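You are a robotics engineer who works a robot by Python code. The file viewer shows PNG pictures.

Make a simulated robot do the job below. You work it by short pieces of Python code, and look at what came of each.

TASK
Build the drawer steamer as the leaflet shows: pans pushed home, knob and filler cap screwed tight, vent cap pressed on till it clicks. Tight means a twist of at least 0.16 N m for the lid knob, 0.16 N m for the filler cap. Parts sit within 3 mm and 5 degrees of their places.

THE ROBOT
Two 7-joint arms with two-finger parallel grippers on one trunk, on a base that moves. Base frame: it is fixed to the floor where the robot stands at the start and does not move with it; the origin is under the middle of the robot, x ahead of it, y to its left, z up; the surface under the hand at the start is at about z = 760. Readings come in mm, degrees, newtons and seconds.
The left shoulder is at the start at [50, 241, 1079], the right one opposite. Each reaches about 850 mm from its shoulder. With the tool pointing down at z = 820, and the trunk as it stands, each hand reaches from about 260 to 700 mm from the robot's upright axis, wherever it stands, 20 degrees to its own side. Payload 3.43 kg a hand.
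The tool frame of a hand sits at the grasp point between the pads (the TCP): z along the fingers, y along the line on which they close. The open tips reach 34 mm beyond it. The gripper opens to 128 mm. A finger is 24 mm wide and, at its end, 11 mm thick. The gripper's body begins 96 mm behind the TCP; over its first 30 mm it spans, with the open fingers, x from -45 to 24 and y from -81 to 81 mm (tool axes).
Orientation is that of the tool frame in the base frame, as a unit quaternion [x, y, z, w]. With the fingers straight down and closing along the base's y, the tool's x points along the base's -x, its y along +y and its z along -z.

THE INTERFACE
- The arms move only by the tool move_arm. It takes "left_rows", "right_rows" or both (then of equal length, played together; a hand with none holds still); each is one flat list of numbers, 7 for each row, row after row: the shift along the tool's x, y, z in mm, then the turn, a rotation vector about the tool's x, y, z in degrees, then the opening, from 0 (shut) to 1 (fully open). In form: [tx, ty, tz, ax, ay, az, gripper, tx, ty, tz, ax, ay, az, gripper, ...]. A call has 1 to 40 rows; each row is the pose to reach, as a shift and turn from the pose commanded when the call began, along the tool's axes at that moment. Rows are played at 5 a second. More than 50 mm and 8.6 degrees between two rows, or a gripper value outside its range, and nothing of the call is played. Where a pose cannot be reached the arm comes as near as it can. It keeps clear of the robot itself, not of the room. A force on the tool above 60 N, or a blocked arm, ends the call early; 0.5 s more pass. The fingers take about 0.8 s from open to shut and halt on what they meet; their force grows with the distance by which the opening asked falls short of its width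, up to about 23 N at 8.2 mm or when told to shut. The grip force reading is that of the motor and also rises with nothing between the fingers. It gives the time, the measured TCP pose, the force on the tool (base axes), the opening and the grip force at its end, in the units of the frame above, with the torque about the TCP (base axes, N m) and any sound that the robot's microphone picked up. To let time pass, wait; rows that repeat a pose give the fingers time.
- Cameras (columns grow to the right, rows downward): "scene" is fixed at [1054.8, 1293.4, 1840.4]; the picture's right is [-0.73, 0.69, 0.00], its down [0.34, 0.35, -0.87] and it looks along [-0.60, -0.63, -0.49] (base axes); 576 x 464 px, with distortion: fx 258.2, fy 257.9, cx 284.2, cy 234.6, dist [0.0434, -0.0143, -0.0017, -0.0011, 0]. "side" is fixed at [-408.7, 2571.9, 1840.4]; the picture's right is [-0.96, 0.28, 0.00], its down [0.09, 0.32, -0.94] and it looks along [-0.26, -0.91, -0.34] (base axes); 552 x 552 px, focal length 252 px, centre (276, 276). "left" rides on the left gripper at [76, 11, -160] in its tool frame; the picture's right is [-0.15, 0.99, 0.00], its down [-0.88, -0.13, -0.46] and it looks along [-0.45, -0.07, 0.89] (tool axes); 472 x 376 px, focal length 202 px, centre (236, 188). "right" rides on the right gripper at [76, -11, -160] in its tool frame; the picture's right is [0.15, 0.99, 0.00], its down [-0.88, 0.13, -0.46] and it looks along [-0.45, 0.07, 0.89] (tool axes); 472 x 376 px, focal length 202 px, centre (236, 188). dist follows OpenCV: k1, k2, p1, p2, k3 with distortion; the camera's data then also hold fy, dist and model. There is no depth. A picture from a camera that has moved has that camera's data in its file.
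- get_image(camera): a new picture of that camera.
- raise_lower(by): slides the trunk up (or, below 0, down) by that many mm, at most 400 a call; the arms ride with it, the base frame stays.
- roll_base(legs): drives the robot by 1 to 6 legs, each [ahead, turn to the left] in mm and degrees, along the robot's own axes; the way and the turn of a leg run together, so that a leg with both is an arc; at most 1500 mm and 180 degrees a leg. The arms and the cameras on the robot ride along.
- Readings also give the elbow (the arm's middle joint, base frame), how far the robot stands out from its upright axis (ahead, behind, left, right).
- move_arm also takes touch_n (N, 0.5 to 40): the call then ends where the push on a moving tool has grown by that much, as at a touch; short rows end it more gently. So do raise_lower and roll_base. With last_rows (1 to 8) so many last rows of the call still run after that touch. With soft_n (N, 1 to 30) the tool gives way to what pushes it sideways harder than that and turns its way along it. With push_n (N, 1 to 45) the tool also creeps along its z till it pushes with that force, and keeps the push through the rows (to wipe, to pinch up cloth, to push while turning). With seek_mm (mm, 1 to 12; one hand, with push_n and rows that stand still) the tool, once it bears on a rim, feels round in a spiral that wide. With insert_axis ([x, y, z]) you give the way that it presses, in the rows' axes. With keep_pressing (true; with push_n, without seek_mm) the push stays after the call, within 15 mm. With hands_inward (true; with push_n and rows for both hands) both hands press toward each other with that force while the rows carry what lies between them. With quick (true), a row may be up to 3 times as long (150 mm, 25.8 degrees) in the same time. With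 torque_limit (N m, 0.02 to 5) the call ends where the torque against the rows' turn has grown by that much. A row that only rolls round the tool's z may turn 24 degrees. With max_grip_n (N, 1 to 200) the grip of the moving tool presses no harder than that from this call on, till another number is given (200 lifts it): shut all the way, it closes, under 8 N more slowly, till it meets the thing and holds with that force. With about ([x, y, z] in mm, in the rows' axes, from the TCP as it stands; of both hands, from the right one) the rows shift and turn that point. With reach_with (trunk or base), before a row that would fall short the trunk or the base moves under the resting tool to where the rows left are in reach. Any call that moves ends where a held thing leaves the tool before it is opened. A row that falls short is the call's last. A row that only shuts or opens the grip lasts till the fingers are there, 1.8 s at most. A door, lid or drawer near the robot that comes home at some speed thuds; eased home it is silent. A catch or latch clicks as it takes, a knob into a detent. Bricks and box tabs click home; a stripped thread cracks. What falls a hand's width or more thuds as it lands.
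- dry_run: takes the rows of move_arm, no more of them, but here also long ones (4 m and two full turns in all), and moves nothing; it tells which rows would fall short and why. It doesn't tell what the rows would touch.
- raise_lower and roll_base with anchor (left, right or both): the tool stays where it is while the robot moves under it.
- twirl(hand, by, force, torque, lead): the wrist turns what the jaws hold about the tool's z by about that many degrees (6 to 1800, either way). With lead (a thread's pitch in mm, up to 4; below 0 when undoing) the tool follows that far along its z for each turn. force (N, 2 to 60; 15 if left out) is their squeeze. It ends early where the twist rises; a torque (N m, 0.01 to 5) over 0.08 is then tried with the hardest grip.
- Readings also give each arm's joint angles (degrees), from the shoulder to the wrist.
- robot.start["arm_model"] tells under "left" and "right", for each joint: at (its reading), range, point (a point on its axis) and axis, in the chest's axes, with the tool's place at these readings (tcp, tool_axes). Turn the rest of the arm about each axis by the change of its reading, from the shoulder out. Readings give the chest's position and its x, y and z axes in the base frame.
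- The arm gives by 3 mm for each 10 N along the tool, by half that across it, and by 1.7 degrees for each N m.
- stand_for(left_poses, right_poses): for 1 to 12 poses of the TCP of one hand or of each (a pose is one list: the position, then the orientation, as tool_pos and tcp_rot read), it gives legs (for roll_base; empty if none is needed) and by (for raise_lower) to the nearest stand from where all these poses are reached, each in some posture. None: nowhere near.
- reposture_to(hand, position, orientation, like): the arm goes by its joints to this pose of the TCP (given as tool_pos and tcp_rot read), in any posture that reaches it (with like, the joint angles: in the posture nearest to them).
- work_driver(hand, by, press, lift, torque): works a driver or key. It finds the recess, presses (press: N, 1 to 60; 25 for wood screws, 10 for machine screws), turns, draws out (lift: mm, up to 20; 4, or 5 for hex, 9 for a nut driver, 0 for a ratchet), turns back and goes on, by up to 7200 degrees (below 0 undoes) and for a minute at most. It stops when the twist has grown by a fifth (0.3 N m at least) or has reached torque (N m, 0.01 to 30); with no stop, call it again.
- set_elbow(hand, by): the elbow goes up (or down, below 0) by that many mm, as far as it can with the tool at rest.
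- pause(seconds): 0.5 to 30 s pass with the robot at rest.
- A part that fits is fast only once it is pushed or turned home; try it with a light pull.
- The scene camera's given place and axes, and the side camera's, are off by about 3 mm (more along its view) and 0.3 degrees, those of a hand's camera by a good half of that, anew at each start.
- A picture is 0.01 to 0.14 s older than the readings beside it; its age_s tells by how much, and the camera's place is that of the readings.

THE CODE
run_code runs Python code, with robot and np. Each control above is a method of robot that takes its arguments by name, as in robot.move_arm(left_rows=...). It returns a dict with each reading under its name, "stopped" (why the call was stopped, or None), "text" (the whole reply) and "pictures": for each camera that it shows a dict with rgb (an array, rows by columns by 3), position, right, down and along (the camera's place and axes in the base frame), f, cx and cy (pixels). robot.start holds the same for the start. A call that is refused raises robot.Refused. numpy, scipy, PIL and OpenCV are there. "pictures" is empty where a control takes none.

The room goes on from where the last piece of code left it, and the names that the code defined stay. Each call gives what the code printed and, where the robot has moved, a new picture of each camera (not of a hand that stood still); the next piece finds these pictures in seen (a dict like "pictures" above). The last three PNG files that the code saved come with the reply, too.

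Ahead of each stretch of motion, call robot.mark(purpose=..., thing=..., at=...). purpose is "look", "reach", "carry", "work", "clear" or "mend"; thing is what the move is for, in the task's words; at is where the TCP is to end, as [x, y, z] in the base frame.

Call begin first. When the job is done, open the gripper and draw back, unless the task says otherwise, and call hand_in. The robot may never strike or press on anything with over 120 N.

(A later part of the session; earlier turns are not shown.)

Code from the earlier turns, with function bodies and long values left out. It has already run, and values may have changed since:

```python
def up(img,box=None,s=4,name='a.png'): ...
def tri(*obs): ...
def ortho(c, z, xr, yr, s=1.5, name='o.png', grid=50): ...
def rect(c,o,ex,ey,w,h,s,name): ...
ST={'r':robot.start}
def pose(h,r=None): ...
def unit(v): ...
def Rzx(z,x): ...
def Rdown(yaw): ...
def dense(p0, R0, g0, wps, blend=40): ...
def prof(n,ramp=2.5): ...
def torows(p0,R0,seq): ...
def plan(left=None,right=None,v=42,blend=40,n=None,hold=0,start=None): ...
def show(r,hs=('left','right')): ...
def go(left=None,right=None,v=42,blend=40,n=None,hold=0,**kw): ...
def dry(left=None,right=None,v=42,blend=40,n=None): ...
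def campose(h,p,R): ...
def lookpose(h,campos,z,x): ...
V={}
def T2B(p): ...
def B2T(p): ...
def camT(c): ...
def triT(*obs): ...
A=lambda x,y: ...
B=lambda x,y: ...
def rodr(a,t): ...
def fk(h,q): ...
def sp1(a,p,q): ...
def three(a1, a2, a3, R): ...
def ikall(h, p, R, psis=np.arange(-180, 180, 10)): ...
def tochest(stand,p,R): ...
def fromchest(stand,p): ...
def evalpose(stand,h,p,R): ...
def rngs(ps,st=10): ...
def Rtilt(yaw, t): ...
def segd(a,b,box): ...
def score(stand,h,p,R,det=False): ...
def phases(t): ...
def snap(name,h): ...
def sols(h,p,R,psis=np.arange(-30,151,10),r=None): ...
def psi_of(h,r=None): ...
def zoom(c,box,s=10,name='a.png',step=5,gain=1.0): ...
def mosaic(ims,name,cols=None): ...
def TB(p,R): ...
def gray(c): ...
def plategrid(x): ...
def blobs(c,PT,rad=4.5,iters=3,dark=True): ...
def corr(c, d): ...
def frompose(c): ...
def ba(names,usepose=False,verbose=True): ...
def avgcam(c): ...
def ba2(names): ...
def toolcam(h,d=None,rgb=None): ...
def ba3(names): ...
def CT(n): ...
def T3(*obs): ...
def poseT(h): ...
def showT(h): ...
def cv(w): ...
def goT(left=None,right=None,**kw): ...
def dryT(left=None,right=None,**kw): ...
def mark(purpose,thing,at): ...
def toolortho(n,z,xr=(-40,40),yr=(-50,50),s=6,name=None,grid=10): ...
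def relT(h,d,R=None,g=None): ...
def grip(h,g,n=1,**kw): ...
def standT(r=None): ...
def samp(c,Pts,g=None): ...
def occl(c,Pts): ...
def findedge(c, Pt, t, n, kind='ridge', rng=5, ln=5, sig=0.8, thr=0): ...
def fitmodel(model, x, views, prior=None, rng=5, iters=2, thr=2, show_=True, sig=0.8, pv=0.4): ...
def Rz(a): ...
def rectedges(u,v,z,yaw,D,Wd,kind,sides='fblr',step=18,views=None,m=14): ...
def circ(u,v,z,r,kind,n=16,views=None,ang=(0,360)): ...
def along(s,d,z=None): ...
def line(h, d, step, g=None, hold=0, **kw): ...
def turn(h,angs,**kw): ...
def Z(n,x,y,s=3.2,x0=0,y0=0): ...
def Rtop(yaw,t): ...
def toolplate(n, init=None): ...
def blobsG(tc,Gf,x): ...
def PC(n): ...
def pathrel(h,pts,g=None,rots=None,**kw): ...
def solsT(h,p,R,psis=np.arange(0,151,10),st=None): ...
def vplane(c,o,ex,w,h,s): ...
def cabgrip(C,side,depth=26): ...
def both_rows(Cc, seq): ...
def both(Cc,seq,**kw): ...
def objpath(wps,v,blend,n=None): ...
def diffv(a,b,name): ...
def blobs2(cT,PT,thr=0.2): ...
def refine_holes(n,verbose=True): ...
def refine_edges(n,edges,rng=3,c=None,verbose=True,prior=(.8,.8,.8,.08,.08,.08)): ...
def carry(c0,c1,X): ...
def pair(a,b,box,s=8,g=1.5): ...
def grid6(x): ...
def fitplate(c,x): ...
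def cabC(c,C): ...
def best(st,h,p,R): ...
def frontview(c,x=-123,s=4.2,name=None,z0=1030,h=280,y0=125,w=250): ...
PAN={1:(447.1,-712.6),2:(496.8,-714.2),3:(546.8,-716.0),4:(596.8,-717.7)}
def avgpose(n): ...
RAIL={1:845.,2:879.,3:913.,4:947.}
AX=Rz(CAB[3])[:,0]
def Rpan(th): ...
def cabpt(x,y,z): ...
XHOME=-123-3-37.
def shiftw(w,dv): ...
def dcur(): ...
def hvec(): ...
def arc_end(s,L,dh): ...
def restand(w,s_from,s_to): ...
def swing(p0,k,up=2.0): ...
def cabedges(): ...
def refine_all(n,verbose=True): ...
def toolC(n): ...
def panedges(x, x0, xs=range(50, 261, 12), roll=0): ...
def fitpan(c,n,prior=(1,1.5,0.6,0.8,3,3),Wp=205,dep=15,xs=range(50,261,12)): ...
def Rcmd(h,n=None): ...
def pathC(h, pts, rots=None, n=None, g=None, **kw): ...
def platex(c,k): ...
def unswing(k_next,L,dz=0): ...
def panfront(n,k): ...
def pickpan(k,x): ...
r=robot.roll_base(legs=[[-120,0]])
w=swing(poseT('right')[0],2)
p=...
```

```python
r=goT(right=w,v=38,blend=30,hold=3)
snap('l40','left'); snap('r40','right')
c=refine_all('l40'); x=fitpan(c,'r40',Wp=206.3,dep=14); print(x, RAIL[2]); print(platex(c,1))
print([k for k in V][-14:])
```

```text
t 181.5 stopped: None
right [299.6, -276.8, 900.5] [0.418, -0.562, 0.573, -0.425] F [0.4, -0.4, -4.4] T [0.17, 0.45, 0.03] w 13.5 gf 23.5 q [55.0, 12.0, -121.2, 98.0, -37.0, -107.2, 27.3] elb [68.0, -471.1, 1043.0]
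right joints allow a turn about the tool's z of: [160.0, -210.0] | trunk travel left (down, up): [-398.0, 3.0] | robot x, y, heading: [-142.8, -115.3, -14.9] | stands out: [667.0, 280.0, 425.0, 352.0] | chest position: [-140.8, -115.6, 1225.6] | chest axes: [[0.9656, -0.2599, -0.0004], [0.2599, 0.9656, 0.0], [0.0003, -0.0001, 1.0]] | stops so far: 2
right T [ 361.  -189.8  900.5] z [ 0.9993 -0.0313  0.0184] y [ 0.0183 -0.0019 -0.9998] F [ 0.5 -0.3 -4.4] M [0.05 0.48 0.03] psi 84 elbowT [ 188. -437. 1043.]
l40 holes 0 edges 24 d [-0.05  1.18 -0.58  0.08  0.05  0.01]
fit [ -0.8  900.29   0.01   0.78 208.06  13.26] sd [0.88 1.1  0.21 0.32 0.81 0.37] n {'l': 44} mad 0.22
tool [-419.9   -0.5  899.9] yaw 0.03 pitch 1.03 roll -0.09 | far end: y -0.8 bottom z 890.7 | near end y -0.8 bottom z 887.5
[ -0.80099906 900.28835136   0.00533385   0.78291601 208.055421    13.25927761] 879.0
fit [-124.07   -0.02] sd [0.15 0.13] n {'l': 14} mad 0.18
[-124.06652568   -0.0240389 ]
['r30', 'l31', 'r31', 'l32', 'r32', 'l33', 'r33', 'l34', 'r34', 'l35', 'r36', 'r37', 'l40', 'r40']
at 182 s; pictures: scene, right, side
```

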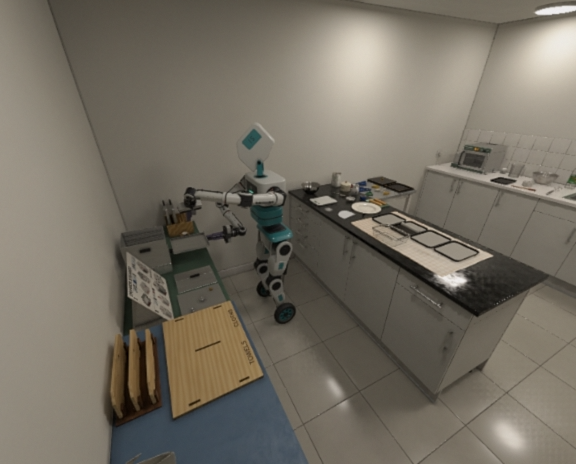

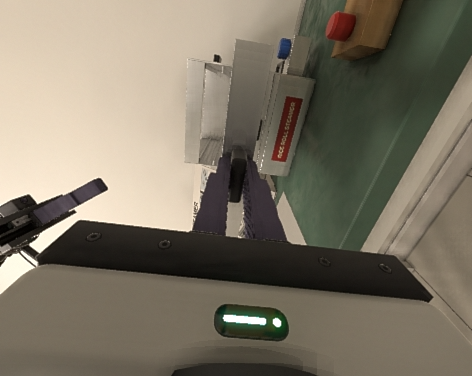

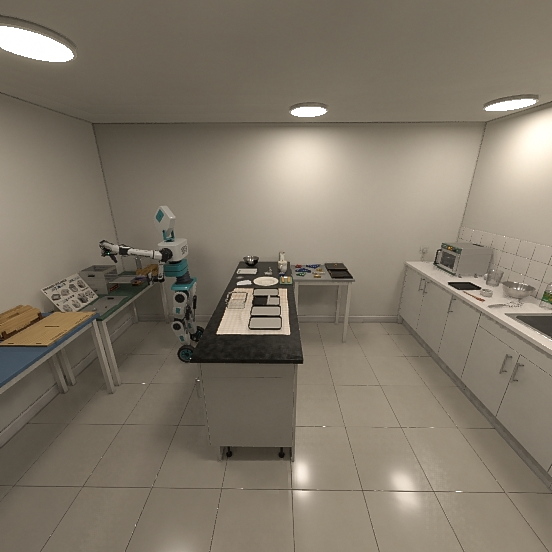

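```python
mark('work','pan 2',cabpt(XHOME,0,RAIL[2]+14.5))
dy,dz,dp=0.6,-3.0,0.55
pts=[[x_,dy*min(1,x_/15),dz*min(1,x_/15)] for x_ in np.linspace(5,60,12)]
rots=[[0,dp*min(1,x_/15),0] for x_ in np.linspace(5,60,12)]
r=pathC('right',pts,rots,'r40',touch_n=4)
snap('l41','left'); snap('r41','right')
c=refine_all('l41'); x=fitpan(c,'r41',Wp=206.3,dep=14,xs=range(50,200,12))
up(V['l41']['rgb'],2.5,'a.png') if False else None
from PIL import Image
Image.fromarray(V['l41']['rgb']).resize((1180,940),Image.BICUBIC).save('a.png')
```

```text
t 184.9 stopped: None
right [357.6, -293.7, 898.5] [0.418, -0.56, 0.575, -0.426] F [0.5, 0.2, -2.9] T [0.16, 0.45, 0.0] w 13.5 gf 22.9 q [53.0, 14.2, -112.2, 89.6, -39.6, -94.4, 26.2] elb [57.7, -477.3, 1038.0]
right joints allow a turn about the tool's z of: [160.0, -220.0] | trunk travel left (down, up): [-398.0, 3.0] | robot x, y, heading: [-142.8, -115.3, -14.9] | stands out: [667.0, 280.0, 425.0, 365.0] | chest position: [-141.2, -115.9, 1228.0] | chest axes: [[0.9656, -0.2599, -0.0004], [0.2599, 0.9656, 0.0], [0.0003, -0.0001, 1.0]] | stops so far: 2
right T [ 421.4 -191.1  898.5] z [ 0.9993 -0.0301  0.0238] y [ 0.0236 -0.0043 -0.9997] F [ 0.4  0.3 -2.9] M [0.04 0.48 0.  ] psi 82 elbowT [ 179. -446. 1038.]
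l41 holes 0 edges 24 d [-0.27  1.29 -0.42  0.08  0.03  0.  ]
fit [ -0.79 898.27  -0.06   0.84 208.22  13.47] sd [0.83 1.09 0.32 0.54 0.97 0.44] n {'l': 33} mad 0.22
tool [-358.5   -0.7  898.3] yaw 0.07 pitch 1.34 roll -0.14 | far end: y -1.1 bottom z 888.8 | near end y -0.8 bottom z 885.3
at 185 s; pictures: scene, right, side, a.png
```

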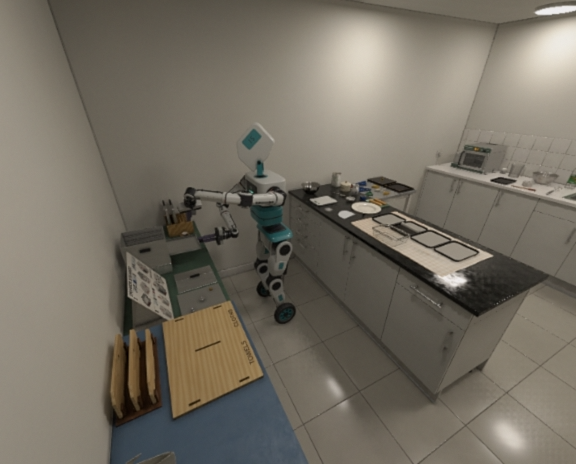

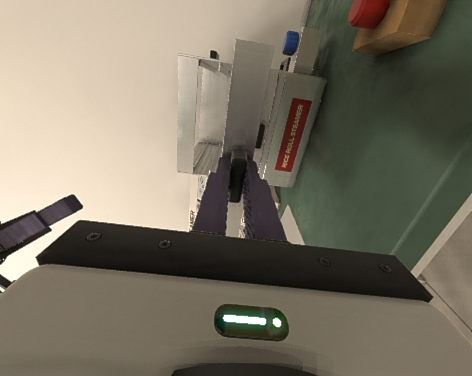

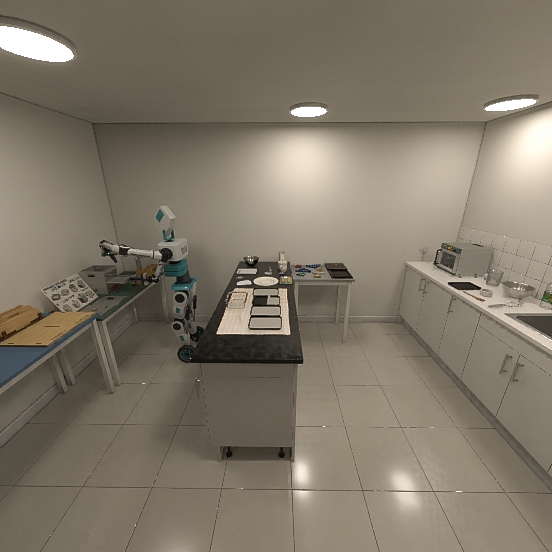

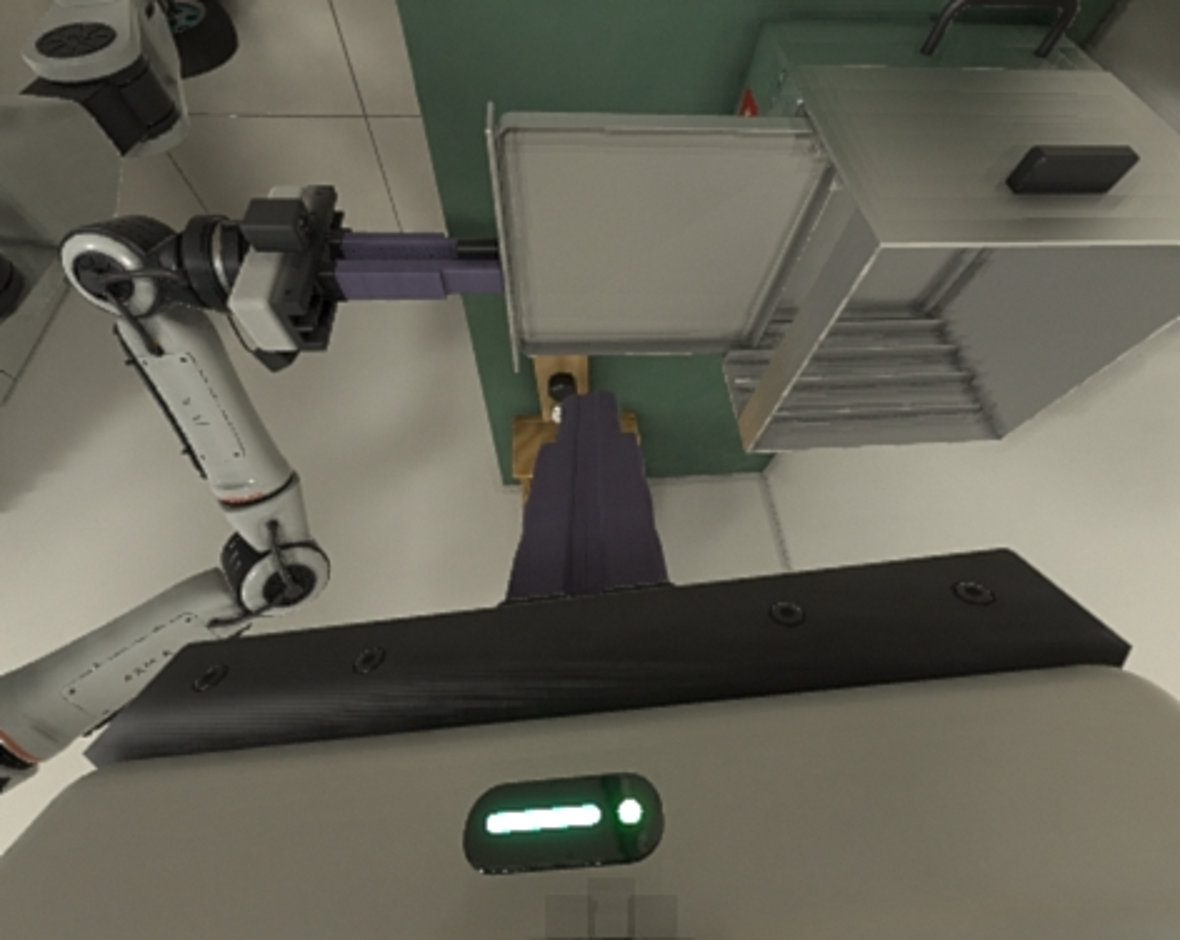

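```python
xs=list(np.linspace(5,185,37))+[188,191,194]
pts=[[x_,0.7*min(1,x_/60),-3.3*min(1,x_/190)] for x_ in xs]
rots=[[0,0.9*min(1,x_/120),0] for x_ in xs]
r=pathC('right',pts,rots,'r41',touch_n=6)
print(r['text'][:300])
snap('l42','left'); snap('r42','right')
c=refine_all('l42'); print(toolC('r42')[0], platex(c,2))
```

```text
t 192.6 stopped: stopped in row 36 (right hand): the force on the tool changed by as much as was asked; the commanded pose now lies on the row's line, as far along as the tool got
right [522.3, -344.8, 894.7] [0.419, -0.561, 0.573, -0.426] F [0.6, -0.3, 2.7] T [0.04, 0.06, 0.05] w 13.5 gf 23.3 q [58.5, 2.8, -107.5, 49.6, -35.0, -64.4, 38.4] elb [98.9, -423.7, 1057.0]
right joints allow a turn about the tool's z of: [150.0, -230.0] | trunk travel left (down, up): [-398.0, 3.0] | robot x, y, heading: [-142.8, -115.3, -14.9] | stands out: [735.0, 280.0, 425.0, 309.0] | chest position: [-143.5, -115.1, 1225.8] | chest axes: [[0.9656, -0.2599, 0.0002], [0.2599, 0.9656, -0.0001], [-0.0001, 0.0001, 1.0]] | stops so far: 2 | stopped in row 36 (right hand): the force on the tool changed by as much as was asked; the commanded pose now lies on the row's line, as far along as the tool got
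right T [ 593.7 -197.9  894.7] z [ 0.9994 -0.0282  0.0195] y [ 0.0195 -0.0028 -0.9998] F [ 0.7 -0.1  2.7] M [0.02 0.07 0.05] psi 94 elbowT [ 205. -384. 1057.]
time_s: 192.6
left_tool_pos: [466.2, -198.3, 1142.9]
left_tcp_rot: [0.713, 0.633, -0.225, 0.199]
left_wrist_force: [0.8, 0.5, 0.2]
left_torque: [-0.02, 0.02, 0.01]
left_gripper_width: 0.0
left_finger_force: 18.3
left_joint angles: [106.3, 25.8, -99.8, 59.4, 130.8, -72.4, -51.7]
left_elbow: [266.8, 1
l42 holes 0 edges 25 d [-0.53  1.35 -0.19  0.08  0.02 -0.02]
fit [-125.31   -1.27] sd [0.13 0.21] n {'l': 1} mad 0.00
[-186.95629846   -0.37717618  894.10128609] [-125.30752114   -1.26845164]
at 193 s; pictures: scene, right, side
```

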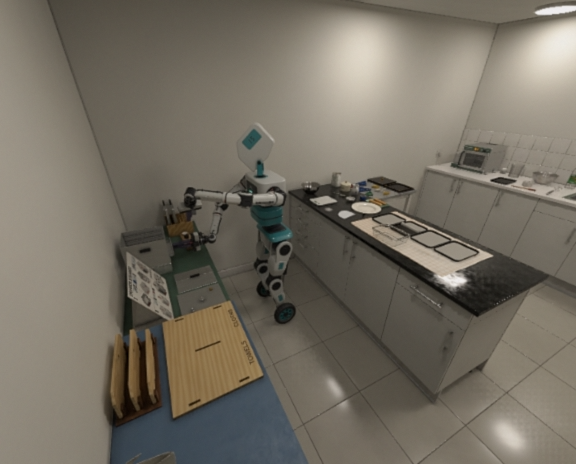

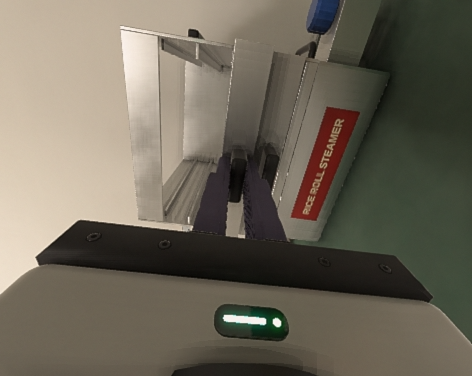

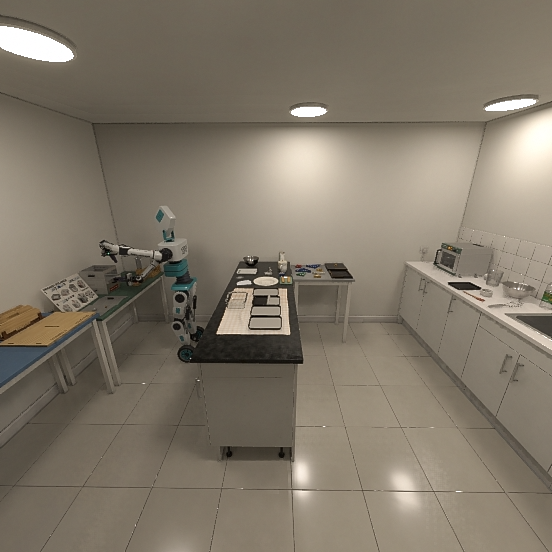

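```python
xs=[5,10,14,18,21,23,25,26.5,28,29.5,31]
pts=[[x_,0.2,0.4] for x_ in xs]
r=pathC('right',pts,None,'r42',touch_n=6)
snap('l43','left'); snap('r43','right')
c=refine_all('l43'); print(toolC('r43')[0], platex(c,2))
Image.fromarray(V['l43']['rgb'][0:230,200:472]).resize((1088,920),Image.BICUBIC).save('a.png')
```

```text
t 195.3 stopped: stopped in row 11 (right hand): the force on the tool changed by as much as was asked; the commanded pose now lies on the row's line, as far along as the tool got
right [548.1, -351.6, 894.4] [0.419, -0.563, 0.572, -0.424] F [-0.5, 0.3, 3.5] T [0.1, 0.21, -0.07] w 13.5 gf 22.5 q [58.4, -2.0, -106.8, 37.9, -35.9, -57.8, 41.6] elb [103.3, -399.6, 1061.4]
right joints allow a turn about the tool's z of: [140.0, -230.0] | trunk travel left (down, up): [-398.0, 3.0] | robot x, y, heading: [-142.8, -115.3, -14.9] | stands out: [762.0, 280.0, 425.0, 294.0] | chest position: [-143.8, -115.0, 1225.8] | chest axes: [[0.9656, -0.2599, 0.0006], [0.2599, 0.9656, -0.0001], [-0.0005, 0.0002, 1.0]] | stops so far: 2 | stopped in row 11 (right hand): the force on the tool changed by as much as was asked; the commanded pose now lies on the row's line, as far along as the tool got
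right T [ 620.4 -197.8  894.4] z [ 0.9994 -0.0313  0.0144] y [ 0.0144 -0.0024 -0.9999] F [-0.6  0.2  3.5] M [ 0.04  0.23 -0.07] psi 94 elbowT [ 203. -359. 1061.]
l43 holes 0 edges 24 d [-0.22  0.83 -0.27  0.05  0.02  0.  ]
fit [-124.63    0.11] sd [0.15 0.13] n {'l': 14} mad 0.17
[-160.09507525   -0.01196183  893.70733726] [-124.62688245    0.11047377]
at 195 s; pictures: scene, right, side, a.png
```

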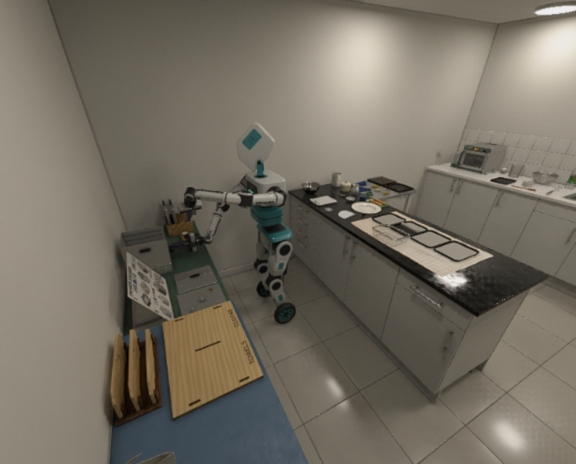

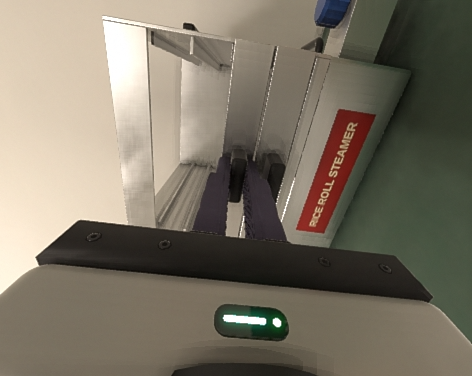

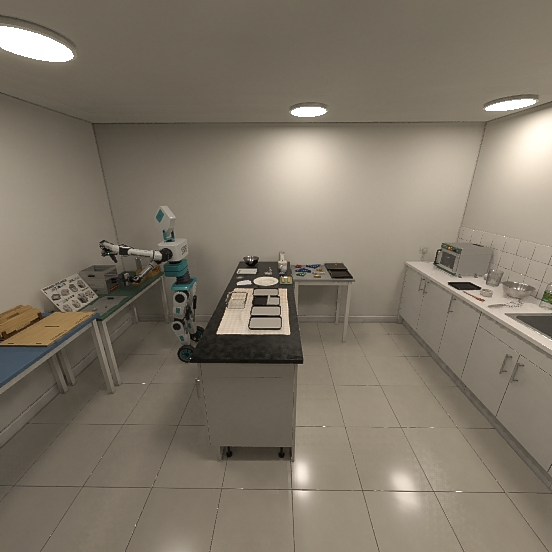

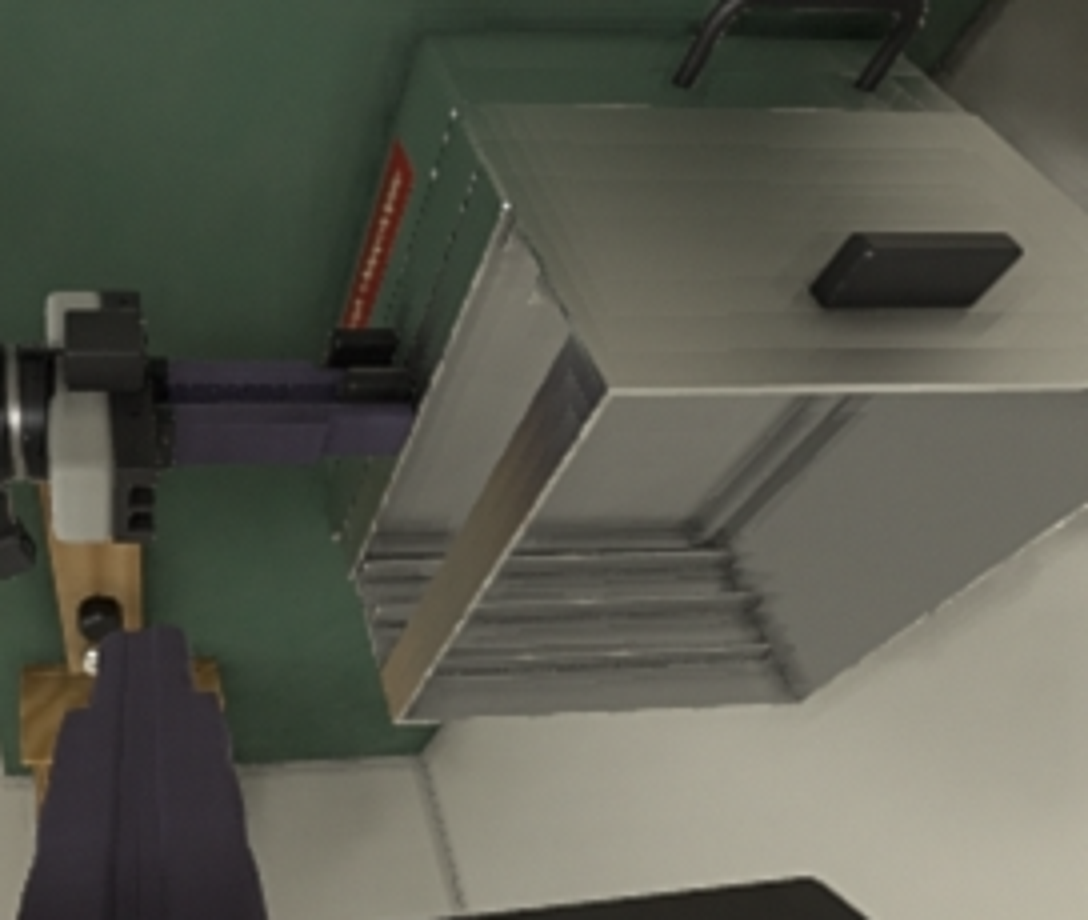

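```python
p,R=poseT('right')
mark('clear','pan 2',p-AX*62)
r=grip('right',22/128)
L=172
w=unswing(3,L,0)
for a in w: print(np.round(a[0]))
print(dryT(right=w)['text'])
```

```text
t 196.2 stopped: None
right [549.6, -350.4, 893.5] [0.419, -0.566, 0.57, -0.424] F [-0.4, -0.2, -0.7] T [0.01, 0.01, -0.01] w 21.8 gf 0.2 q [58.5, -1.7, -106.6, 38.7, -35.4, -57.7, 41.1] elb [103.4, -402.3, 1063.8]
right joints allow a turn about the tool's z of: [140.0, -230.0] | trunk travel left (down, up): [-398.0, 3.0] | robot x, y, heading: [-142.8, -115.3, -14.9] | stands out: [762.0, 280.0, 425.0, 294.0] | chest position: [-143.5, -115.1, 1225.8] | chest axes: [[0.9656, -0.2599, 0.0001], [0.2599, 0.9656, 0.0], [-0.0001, 0.0001, 1.0]] | stops so far: 2
right T [ 621.6 -196.2  893.5] z [ 0.9994 -0.0322  0.0088] y [ 0.0088  0.002  -1.    ] F [-0.3 -0.3 -0.7] M [ 0.01  0.01 -0.01] psi 92 elbowT [ 204. -362. 1064.]
[ 560. -194.  894.]
[ 470 -330  985]
[ 405 -560 1090]
[ 375. -716. 1098.]
every row is in reach
every row is in reach
at 196 s; pictures: scene, right, side
```

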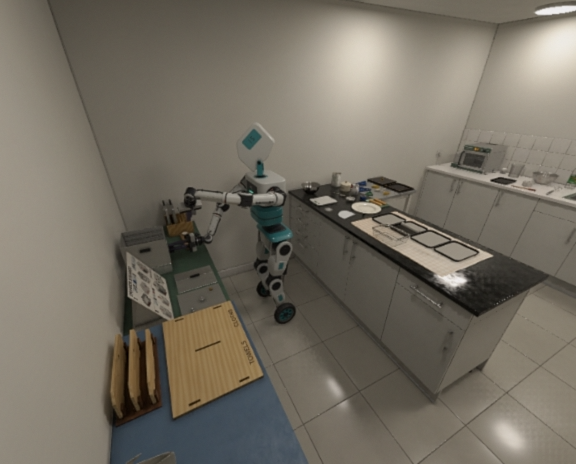

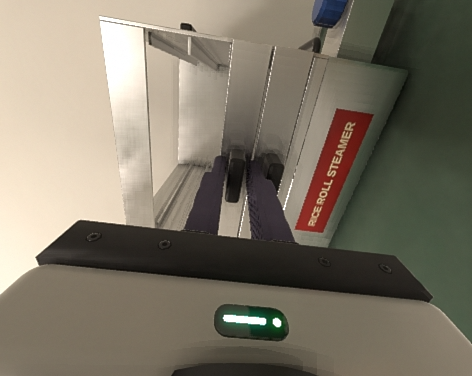

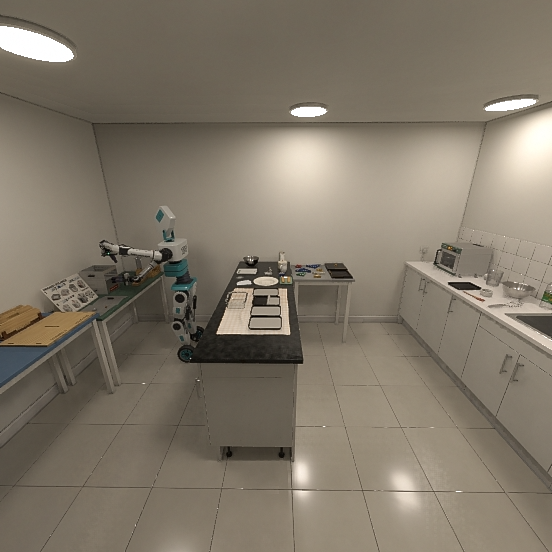

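```python
r=goT(right=w,v=46,blend=30)
mark('reach','pan 3',[PAN[3][0],PAN[3][1],1043.3])
r=robot.roll_base(legs=[[L,0]]); ST['r']=r; show(r,['right']); showT('right'); print(standT())
```

```text
t 200.2 stopped: None
right [173.7, -787.4, 1098.0] [-0.597, 0.802, 0.002, 0.002] F [-0.2, 1.0, 0.1] T [0.0, 0.0, -0.01] w 25.6 gf 0.0 q [102.0, 65.6, -86.9, 59.3, 87.4, -104.6, -94.8] elb [-90.2, -660.9, 1261.5]
right joints allow a turn about the tool's z of: [260.0, -70.0] | trunk travel left (down, up): [-398.0, 3.0] | robot x, y, heading: [-142.8, -115.3, -14.9] | stands out: [667.0, 280.0, 425.0, 668.0] | chest position: [-141.0, -114.9, 1227.8] | chest axes: [[0.9656, -0.2599, -0.0001], [0.2599, 0.9656, 0.0], [0.0001, 0.0, 1.0]] | stops so far: 2
right T [ 371.6 -715.6 1098. ] z [-0.0007  0.0056 -1.    ] y [-0.9996  0.0292  0.0008] F [-0.5  0.9  0.1] M [ 0.    0.   -0.01] psi 80 elbowT [  84. -662. 1262.]
t 202.0 stopped: None
right [340.4, -831.8, 1097.9] [-0.597, 0.802, -0.001, 0.001] F [-0.2, 0.4, -0.1] T [0.01, 0.01, -0.03] w 25.6 gf 0.0 q [102.0, 65.7, -86.9, 59.7, 87.3, -104.5, -94.5] elb [75.4, -707.9, 1261.6]
trunk travel left (down, up): [-400.0, 1.0] | robot x, y, heading: [23.9, -161.4, -15.2] | stands out: [667.0, 280.0, 425.0, 667.0] | chest position: [23.4, -160.3, 1228.8] | chest axes: [[0.9656, -0.2599, -0.0006], [0.2599, 0.9656, 0.0], [0.0006, -0.0002, 1.0]] | stops so far: 2
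right T [ 544.1 -715.4 1097.9] z [ 0.0028  0.0003 -1.    ] y [-0.9996  0.0292 -0.0028] F [-0.3  0.3 -0.1] M [ 0.01  0.01 -0.03] psi 80 elbowT [ 256. -664. 1262.]
[  64.09135727 -148.7815443    -0.06465779 1228.8       ]
at 202 s; pictures: scene, right, left, side
```

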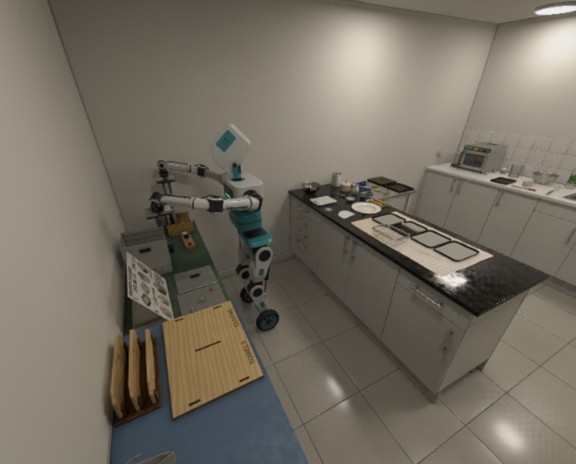

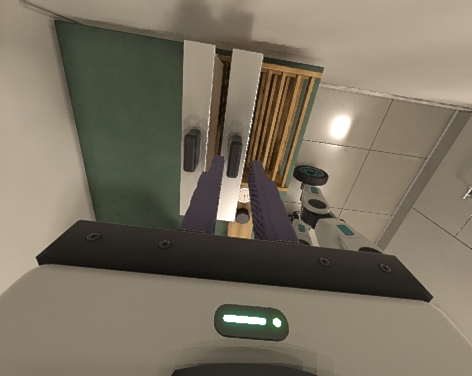

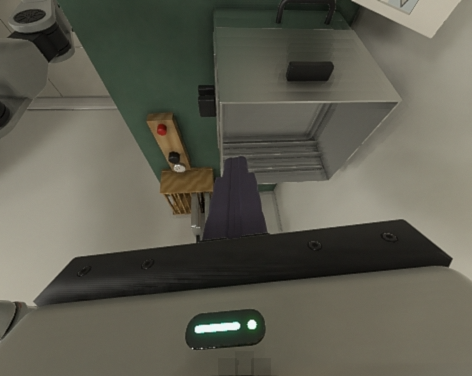

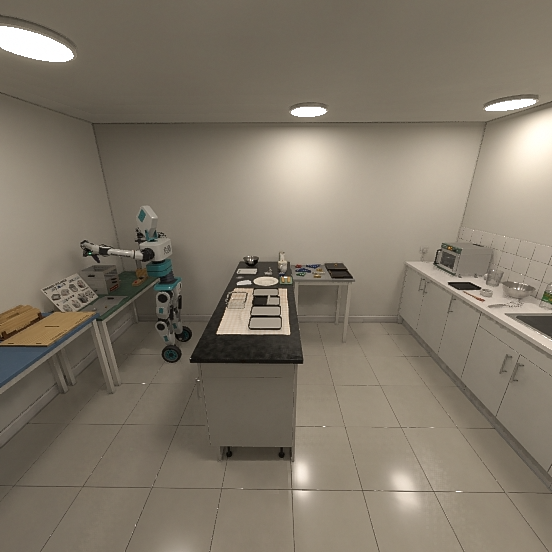

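```python
snap('r44','right'); snap('l44','left')
x=panfront('r44',3); print(x, poseT('right')[0], avgpose('r44')[0])
```

```text
fit [ 547.97 -715.81   -1.82] sd [0.13 0.23 0.1 ] n {'r': 23} mad 0.37
[ 547.97157191 -715.80540469   -1.82367425] [ 544.08683299 -715.35509935 1097.9       ] [ 543.91395141 -715.95572558 1097.70531369]
at 202 s; pictures: none, as the robot has not moved
```

```python
r=pickpan(3,x)
snap('r45','right')
Image.fromarray(V['r45']['rgb'][90:250,156:316]).resize((800,800),Image.BICUBIC).save('a.png')
```

```text
t 203.4 stopped: None
right [343.7, -832.7, 1045.0] [-0.597, 0.802, -0.001, 0.001] F [-0.1, 0.5, -0.2] T [0.01, 0.0, 0.0] w 25.6 gf 0.0 q [94.9, 67.2, -87.0, 61.7, 88.2, -97.5, -93.8] elb [70.4, -707.7, 1243.6]
right joints allow a turn about the tool's z of: [260.0, -70.0] | trunk travel left (down, up): [-400.0, 1.0] | robot x, y, heading: [24.4, -161.5, -15.2] | stands out: [666.0, 280.0, 425.0, 668.0] | chest position: [23.4, -160.3, 1228.8] | chest axes: [[0.9656, -0.2599, 0.0], [0.2599, 0.9656, 0.0001], [0.0, -0.0001, 1.0]] | stops so far: 2
right T [ 547.5 -715.4 1045. ] z [ 0.0028  0.0003 -1.    ] y [-0.9996  0.0292 -0.0028] F [-0.2  0.5 -0.2] M [0.01 0.   0.  ] psi 84 elbowT [ 251. -665. 1244.]
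at 203 s; pictures: scene, right, side, a.png
```

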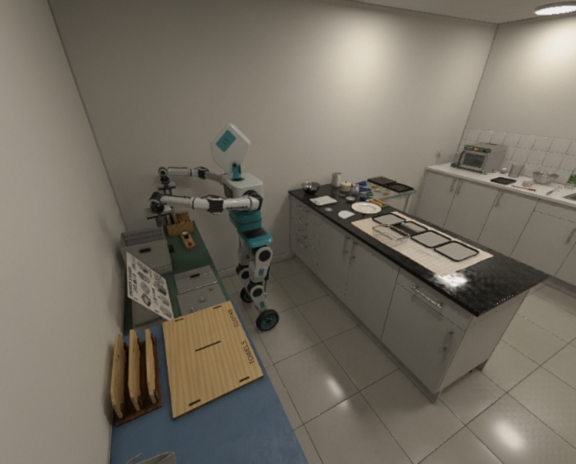

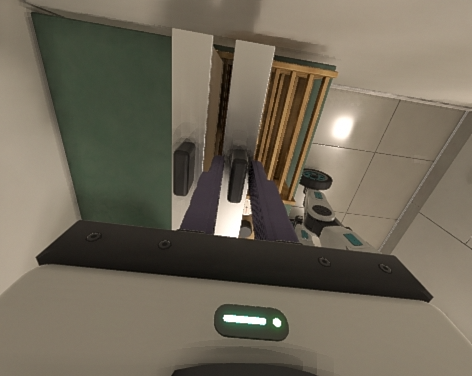

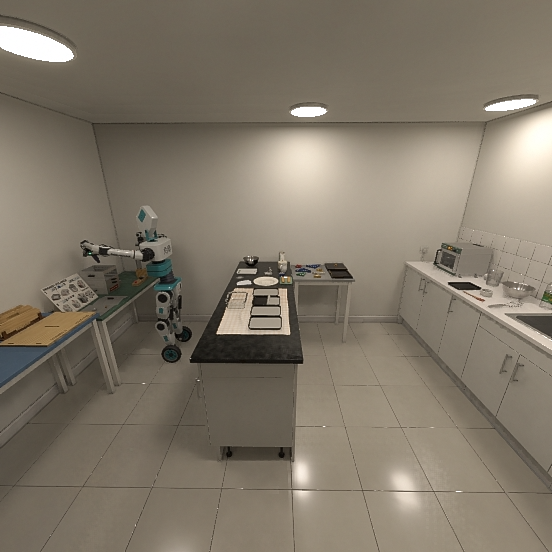

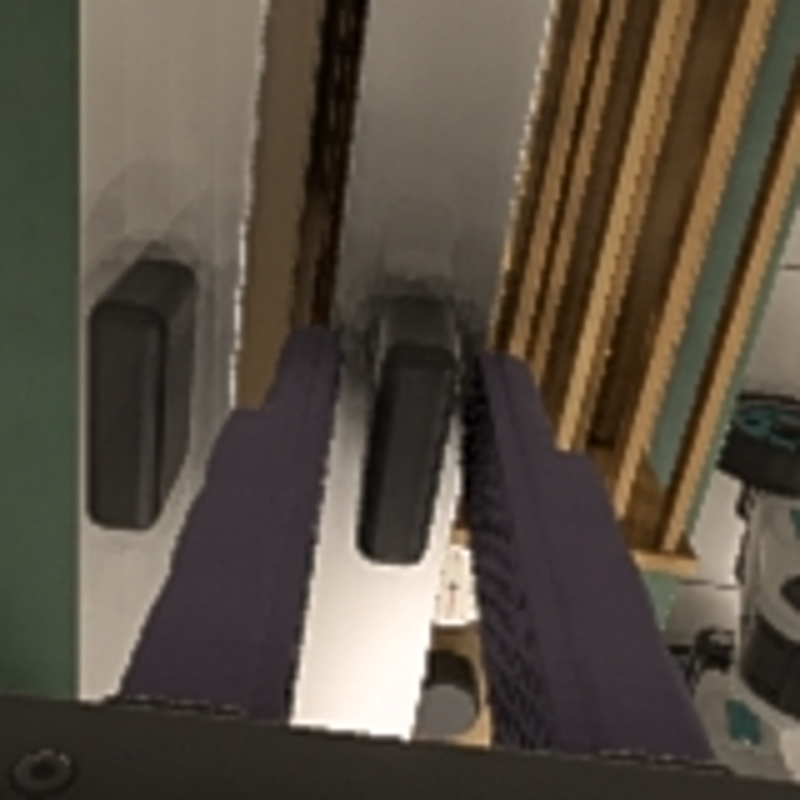

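```python
r=grip('right',0.)
ZG=avgpose('r45')[0][2]
assert 12<r['right_gripper_width']<15
mark('carry','pan 3',cabpt(XHOME,0,RAIL[3]+14.5))
p,R=poseT('right')
r=goT(right=[(p+[0,0,122],None,None)],v=25)
assert r['stopped'] is None and r['right_wrist_force'][2]<-1.5 and r['right_wrist_force'][2]>-6
r=robot.roll_base(legs=[[-171,0]]); ST['r']=r; show(r,['right']); print(standT())
w=swing(poseT('right')[0],3,up=1.3)
for p,R in w: print(np.round(p))
print(dryT(right=w+[(cabpt(XHOME+5,0,RAIL[3]+14.5),Rpan(90))])['text'])
```

```text
t 204.2 stopped: None
right [343.5, -832.6, 1045.1] [-0.596, 0.803, 0.0, 0.001] F [-1.0, 0.6, 0.3] T [0.02, 0.06, -0.01] w 13.8 gf 22.6 q [94.9, 67.1, -87.0, 61.7, 88.2, -97.5, -93.8] elb [70.4, -707.7, 1243.6]
right joints allow a turn about the tool's z of: [260.0, -70.0] | trunk travel left (down, up): [-400.0, 1.0] | robot x, y, heading: [24.4, -161.5, -15.2] | stands out: [666.0, 280.0, 425.0, 668.0] | chest position: [23.4, -160.2, 1228.8] | chest axes: [[0.9656, -0.2599, 0.0], [0.2599, 0.9656, 0.0], [0.0, 0.0, 1.0]] | stops so far: 2
right T [ 547.3 -715.3 1045.1] z [ 0.0012  0.0016 -1.    ] y [-0.9995  0.032  -0.0012] F [-1.1  0.3  0.3] M [ 0.    0.06 -0.01] psi 84 elbowT [ 251. -665. 1244.]
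t 206.8 stopped: None
right [343.5, -832.5, 1165.8] [-0.597, 0.802, -0.001, 0.001] F [-0.2, 0.4, -3.1] T [-0.04, -0.06, 0.01] w 13.8 gf 22.3 q [109.5, 59.9, -85.4, 50.8, 83.9, -112.6, -98.2] elb [98.7, -696.5, 1285.9]
right joints allow a turn about the tool's z of: [270.0, -70.0] | trunk travel left (down, up): [-400.0, 1.0] | robot x, y, heading: [24.4, -161.5, -15.2] | stands out: [667.0, 280.0, 425.0, 668.0] | chest position: [23.6, -160.6, 1229.0] | chest axes: [[0.9656, -0.2599, -0.0003], [0.2599, 0.9656, 0.0003], [0.0002, -0.0004, 1.0]] | stops so far: 2
right T [ 547.3 -715.2 1165.8] z [ 0.0028  0.0003 -1.    ] y [-0.9996  0.0292 -0.0028] F [-0.3  0.3 -3.1] M [-0.02 -0.07  0.01] psi 74 elbowT [ 276. -647. 1286.]
t 208.6 stopped: None
right [178.6, -789.2, 1165.9] [-0.596, 0.803, -0.001, 0.001] F [-0.6, 0.0, -3.7] T [0.0, -0.02, 0.0] w 13.8 gf 23.2 q [109.4, 59.9, -85.4, 50.8, 83.9, -112.6, -98.2] elb [-63.8, -657.6, 1289.8]
trunk travel left (down, up): [-400.0, 1.0] | robot x, y, heading: [-141.1, -115.9, -15.2] | stands out: [666.0, 280.0, 425.0, 668.0] | chest position: [-139.8, -116.2, 1229.6] | chest axes: [[0.9652, -0.2614, 0.0002], [0.2614, 0.9652, 0.0003], [-0.0002, -0.0003, 1.0]] | stops so far: 2
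[-104.96165747 -148.42348352   -0.15360718 1229.6       ]
[ 415. -440. 1155.]
[ 405. -340. 1108.]
[ 380. -250. 1049.]
[ 364. -200.  985.]
[ 363. -190.  932.]
every row is in reach
every row is in reach
at 209 s; pictures: scene, right, left, side
```

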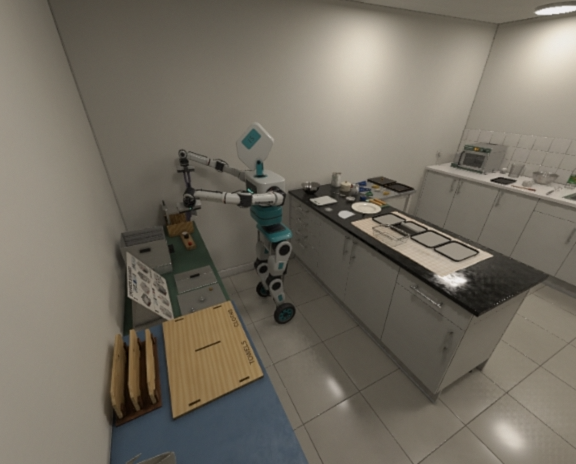

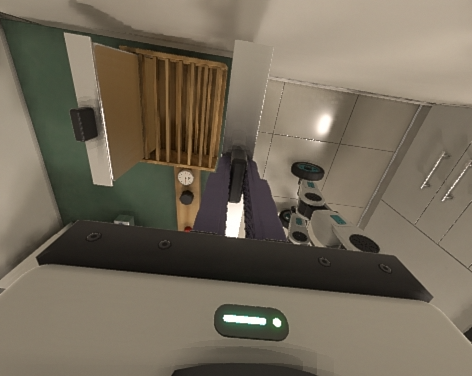

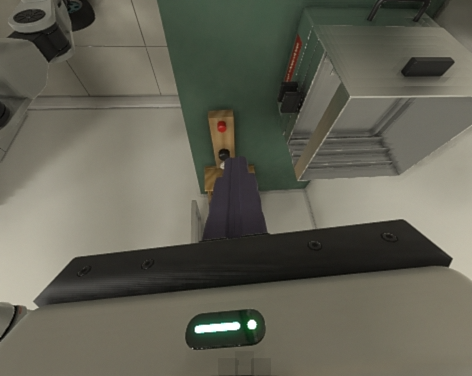

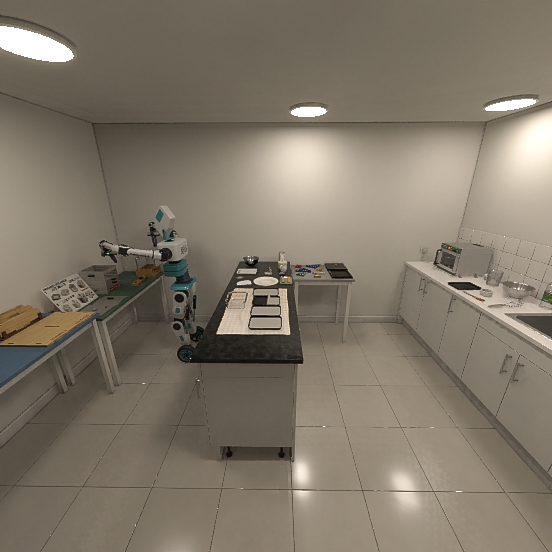

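```python
r=goT(right=w,v=38,blend=30,hold=3)
snap('l46','left'); snap('r46','right')
c=refine_all('l46'); x=fitpan(c,'r46',Wp=206.3,dep=14); print(x, RAIL[3]); print(platex(c,2))
```

```text
t 214.2 stopped: None
right [303.1, -277.8, 931.7] [0.42, -0.566, 0.569, -0.424] F [0.6, 0.1, -3.8] T [0.12, 0.45, -0.01] w 13.8 gf 23.6 q [58.4, 13.5, -119.8, 104.3, -35.0, -108.5, 24.1] elb [76.4, -483.8, 1057.3]
right joints allow a turn about the tool's z of: [170.0, -210.0] | trunk travel left (down, up): [-400.0, 1.0] | robot x, y, heading: [-141.5, -115.8, -15.2] | stands out: [667.0, 280.0, 425.0, 359.0] | chest position: [-138.9, -116.9, 1228.6] | chest axes: [[0.9652, -0.2614, -0.0004], [0.2614, 0.9652, 0.0], [0.0003, -0.0001, 1.0]] | stops so far: 2
right T [ 364.7 -189.9  931.7] z [ 0.9995 -0.0302  0.0068] y [ 0.0068  0.0018 -1.    ] F [ 0.6  0.3 -3.8] M [-0.    0.47 -0.01] psi 84 elbowT [ 199. -448. 1057.]
l46 holes 0 edges 24 d [-0.24  1.03 -0.28  0.08  0.02 -0.  ]
fit [ -0.54 932.45  -0.13   0.05 207.63  13.66] sd [0.95 1.11 0.23 0.34 0.87 0.32] n {'l': 45} mad 0.12
tool [-415.6   -0.2  931.7] yaw 0.06 pitch 0.43 roll 0.14 | far end: y -1.2 bottom z 919.0 | near end y -0.6 bottom z 918.8
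[ -0.53543377 932.4516187   -0.13288784   0.05231512 207.63362453  13.65567003] 913.0
fit [-124.07    0.03] sd [0.15 0.13] n {'l': 14} mad 0.17
[-124.06601893    0.03281812]
at 214 s; pictures: scene, right, side
```

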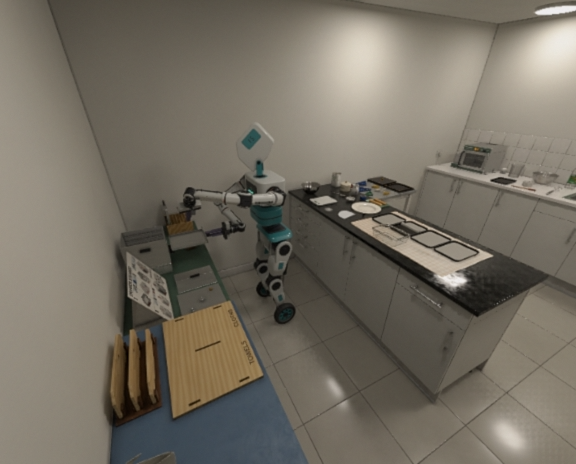

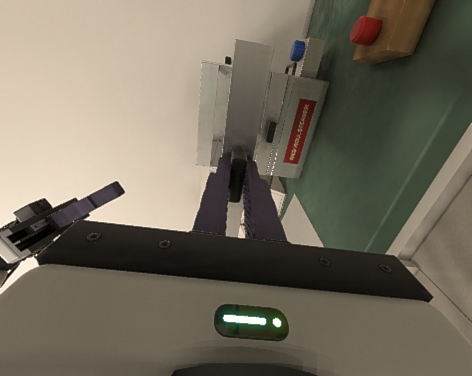

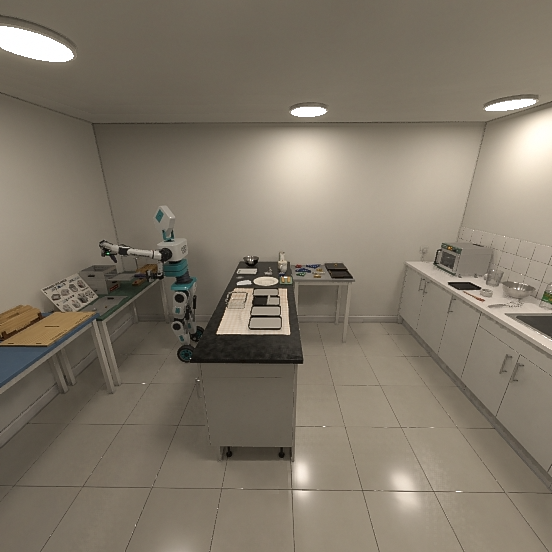

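```python
mark('work','pan 3',cabpt(XHOME,0,RAIL[3]+14.5))
xs=list(np.linspace(5,50,8))+list(np.linspace(58,234,22))+[240,244,247,249.5,251.5,253.3,255,256.5,258,259.5]
pts=[[x_,0.7*min(1,x_/15),-2.0*np.clip((x_-100)/140,0,1)] for x_ in xs]
rots=[[0,0.6*np.clip((x_-30)/100,0,1),0] for x_ in xs]
r=pathC('right',pts,rots,'r46',touch_n=6.5)
snap('l47','left'); snap('r47','right')
c=refine_all('l47'); print(toolC('r47')[0], platex(c,3))
Image.fromarray(V['l47']['rgb'][0:230,200:472]).resize((1088,920),Image.BICUBIC).save('a.png')
```

```text
t 226.2 stopped: stopped in row 40 (right hand): the force on the tool changed by as much as was asked; the commanded pose now lies on the row's line, as far along as the tool got
right [549.3, -350.8, 930.2] [0.421, -0.564, 0.57, -0.424] F [-1.3, 0.0, -2.7] T [0.11, 0.48, -0.2] w 13.8 gf 23.0 q [61.7, 3.7, -103.3, 51.1, -33.0, -60.9, 33.5] elb [107.4, -431.3, 1075.8]
right joints allow a turn about the tool's z of: [150.0, -220.0] | trunk travel left (down, up): [-399.0, 2.0] | robot x, y, heading: [-141.5, -115.8, -15.2] | stands out: [759.0, 280.0, 425.0, 312.0] | chest position: [-139.0, -116.9, 1228.9] | chest axes: [[0.9652, -0.2614, -0.0002], [0.2614, 0.9652, 0.0001], [0.0002, -0.0001, 1.0]] | stops so far: 2 | stopped in row 40 (right hand): the force on the tool changed by as much as was asked; the commanded pose now lies on the row's line, as far along as the tool got
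right T [ 621.4 -196.7  930.2] z [ 0.9996 -0.0282  0.0093] y [ 0.0093 -0.0019 -1.    ] F [-1.3 -0.3 -2.7] M [-0.02  0.49 -0.2 ] psi 90 elbowT [ 215. -389. 1076.]
l47 holes 0 edges 23 d [-0.14  0.9  -0.28  0.06  0.01  0.01]
fit [-123.37    0.16] sd [0.14 0.12] n {'l': 14} mad 0.15
[-159.62683462    1.48410856  930.01417226] [-123.36540684    0.16259228]
at 226 s; pictures: scene, right, side, a.png
```

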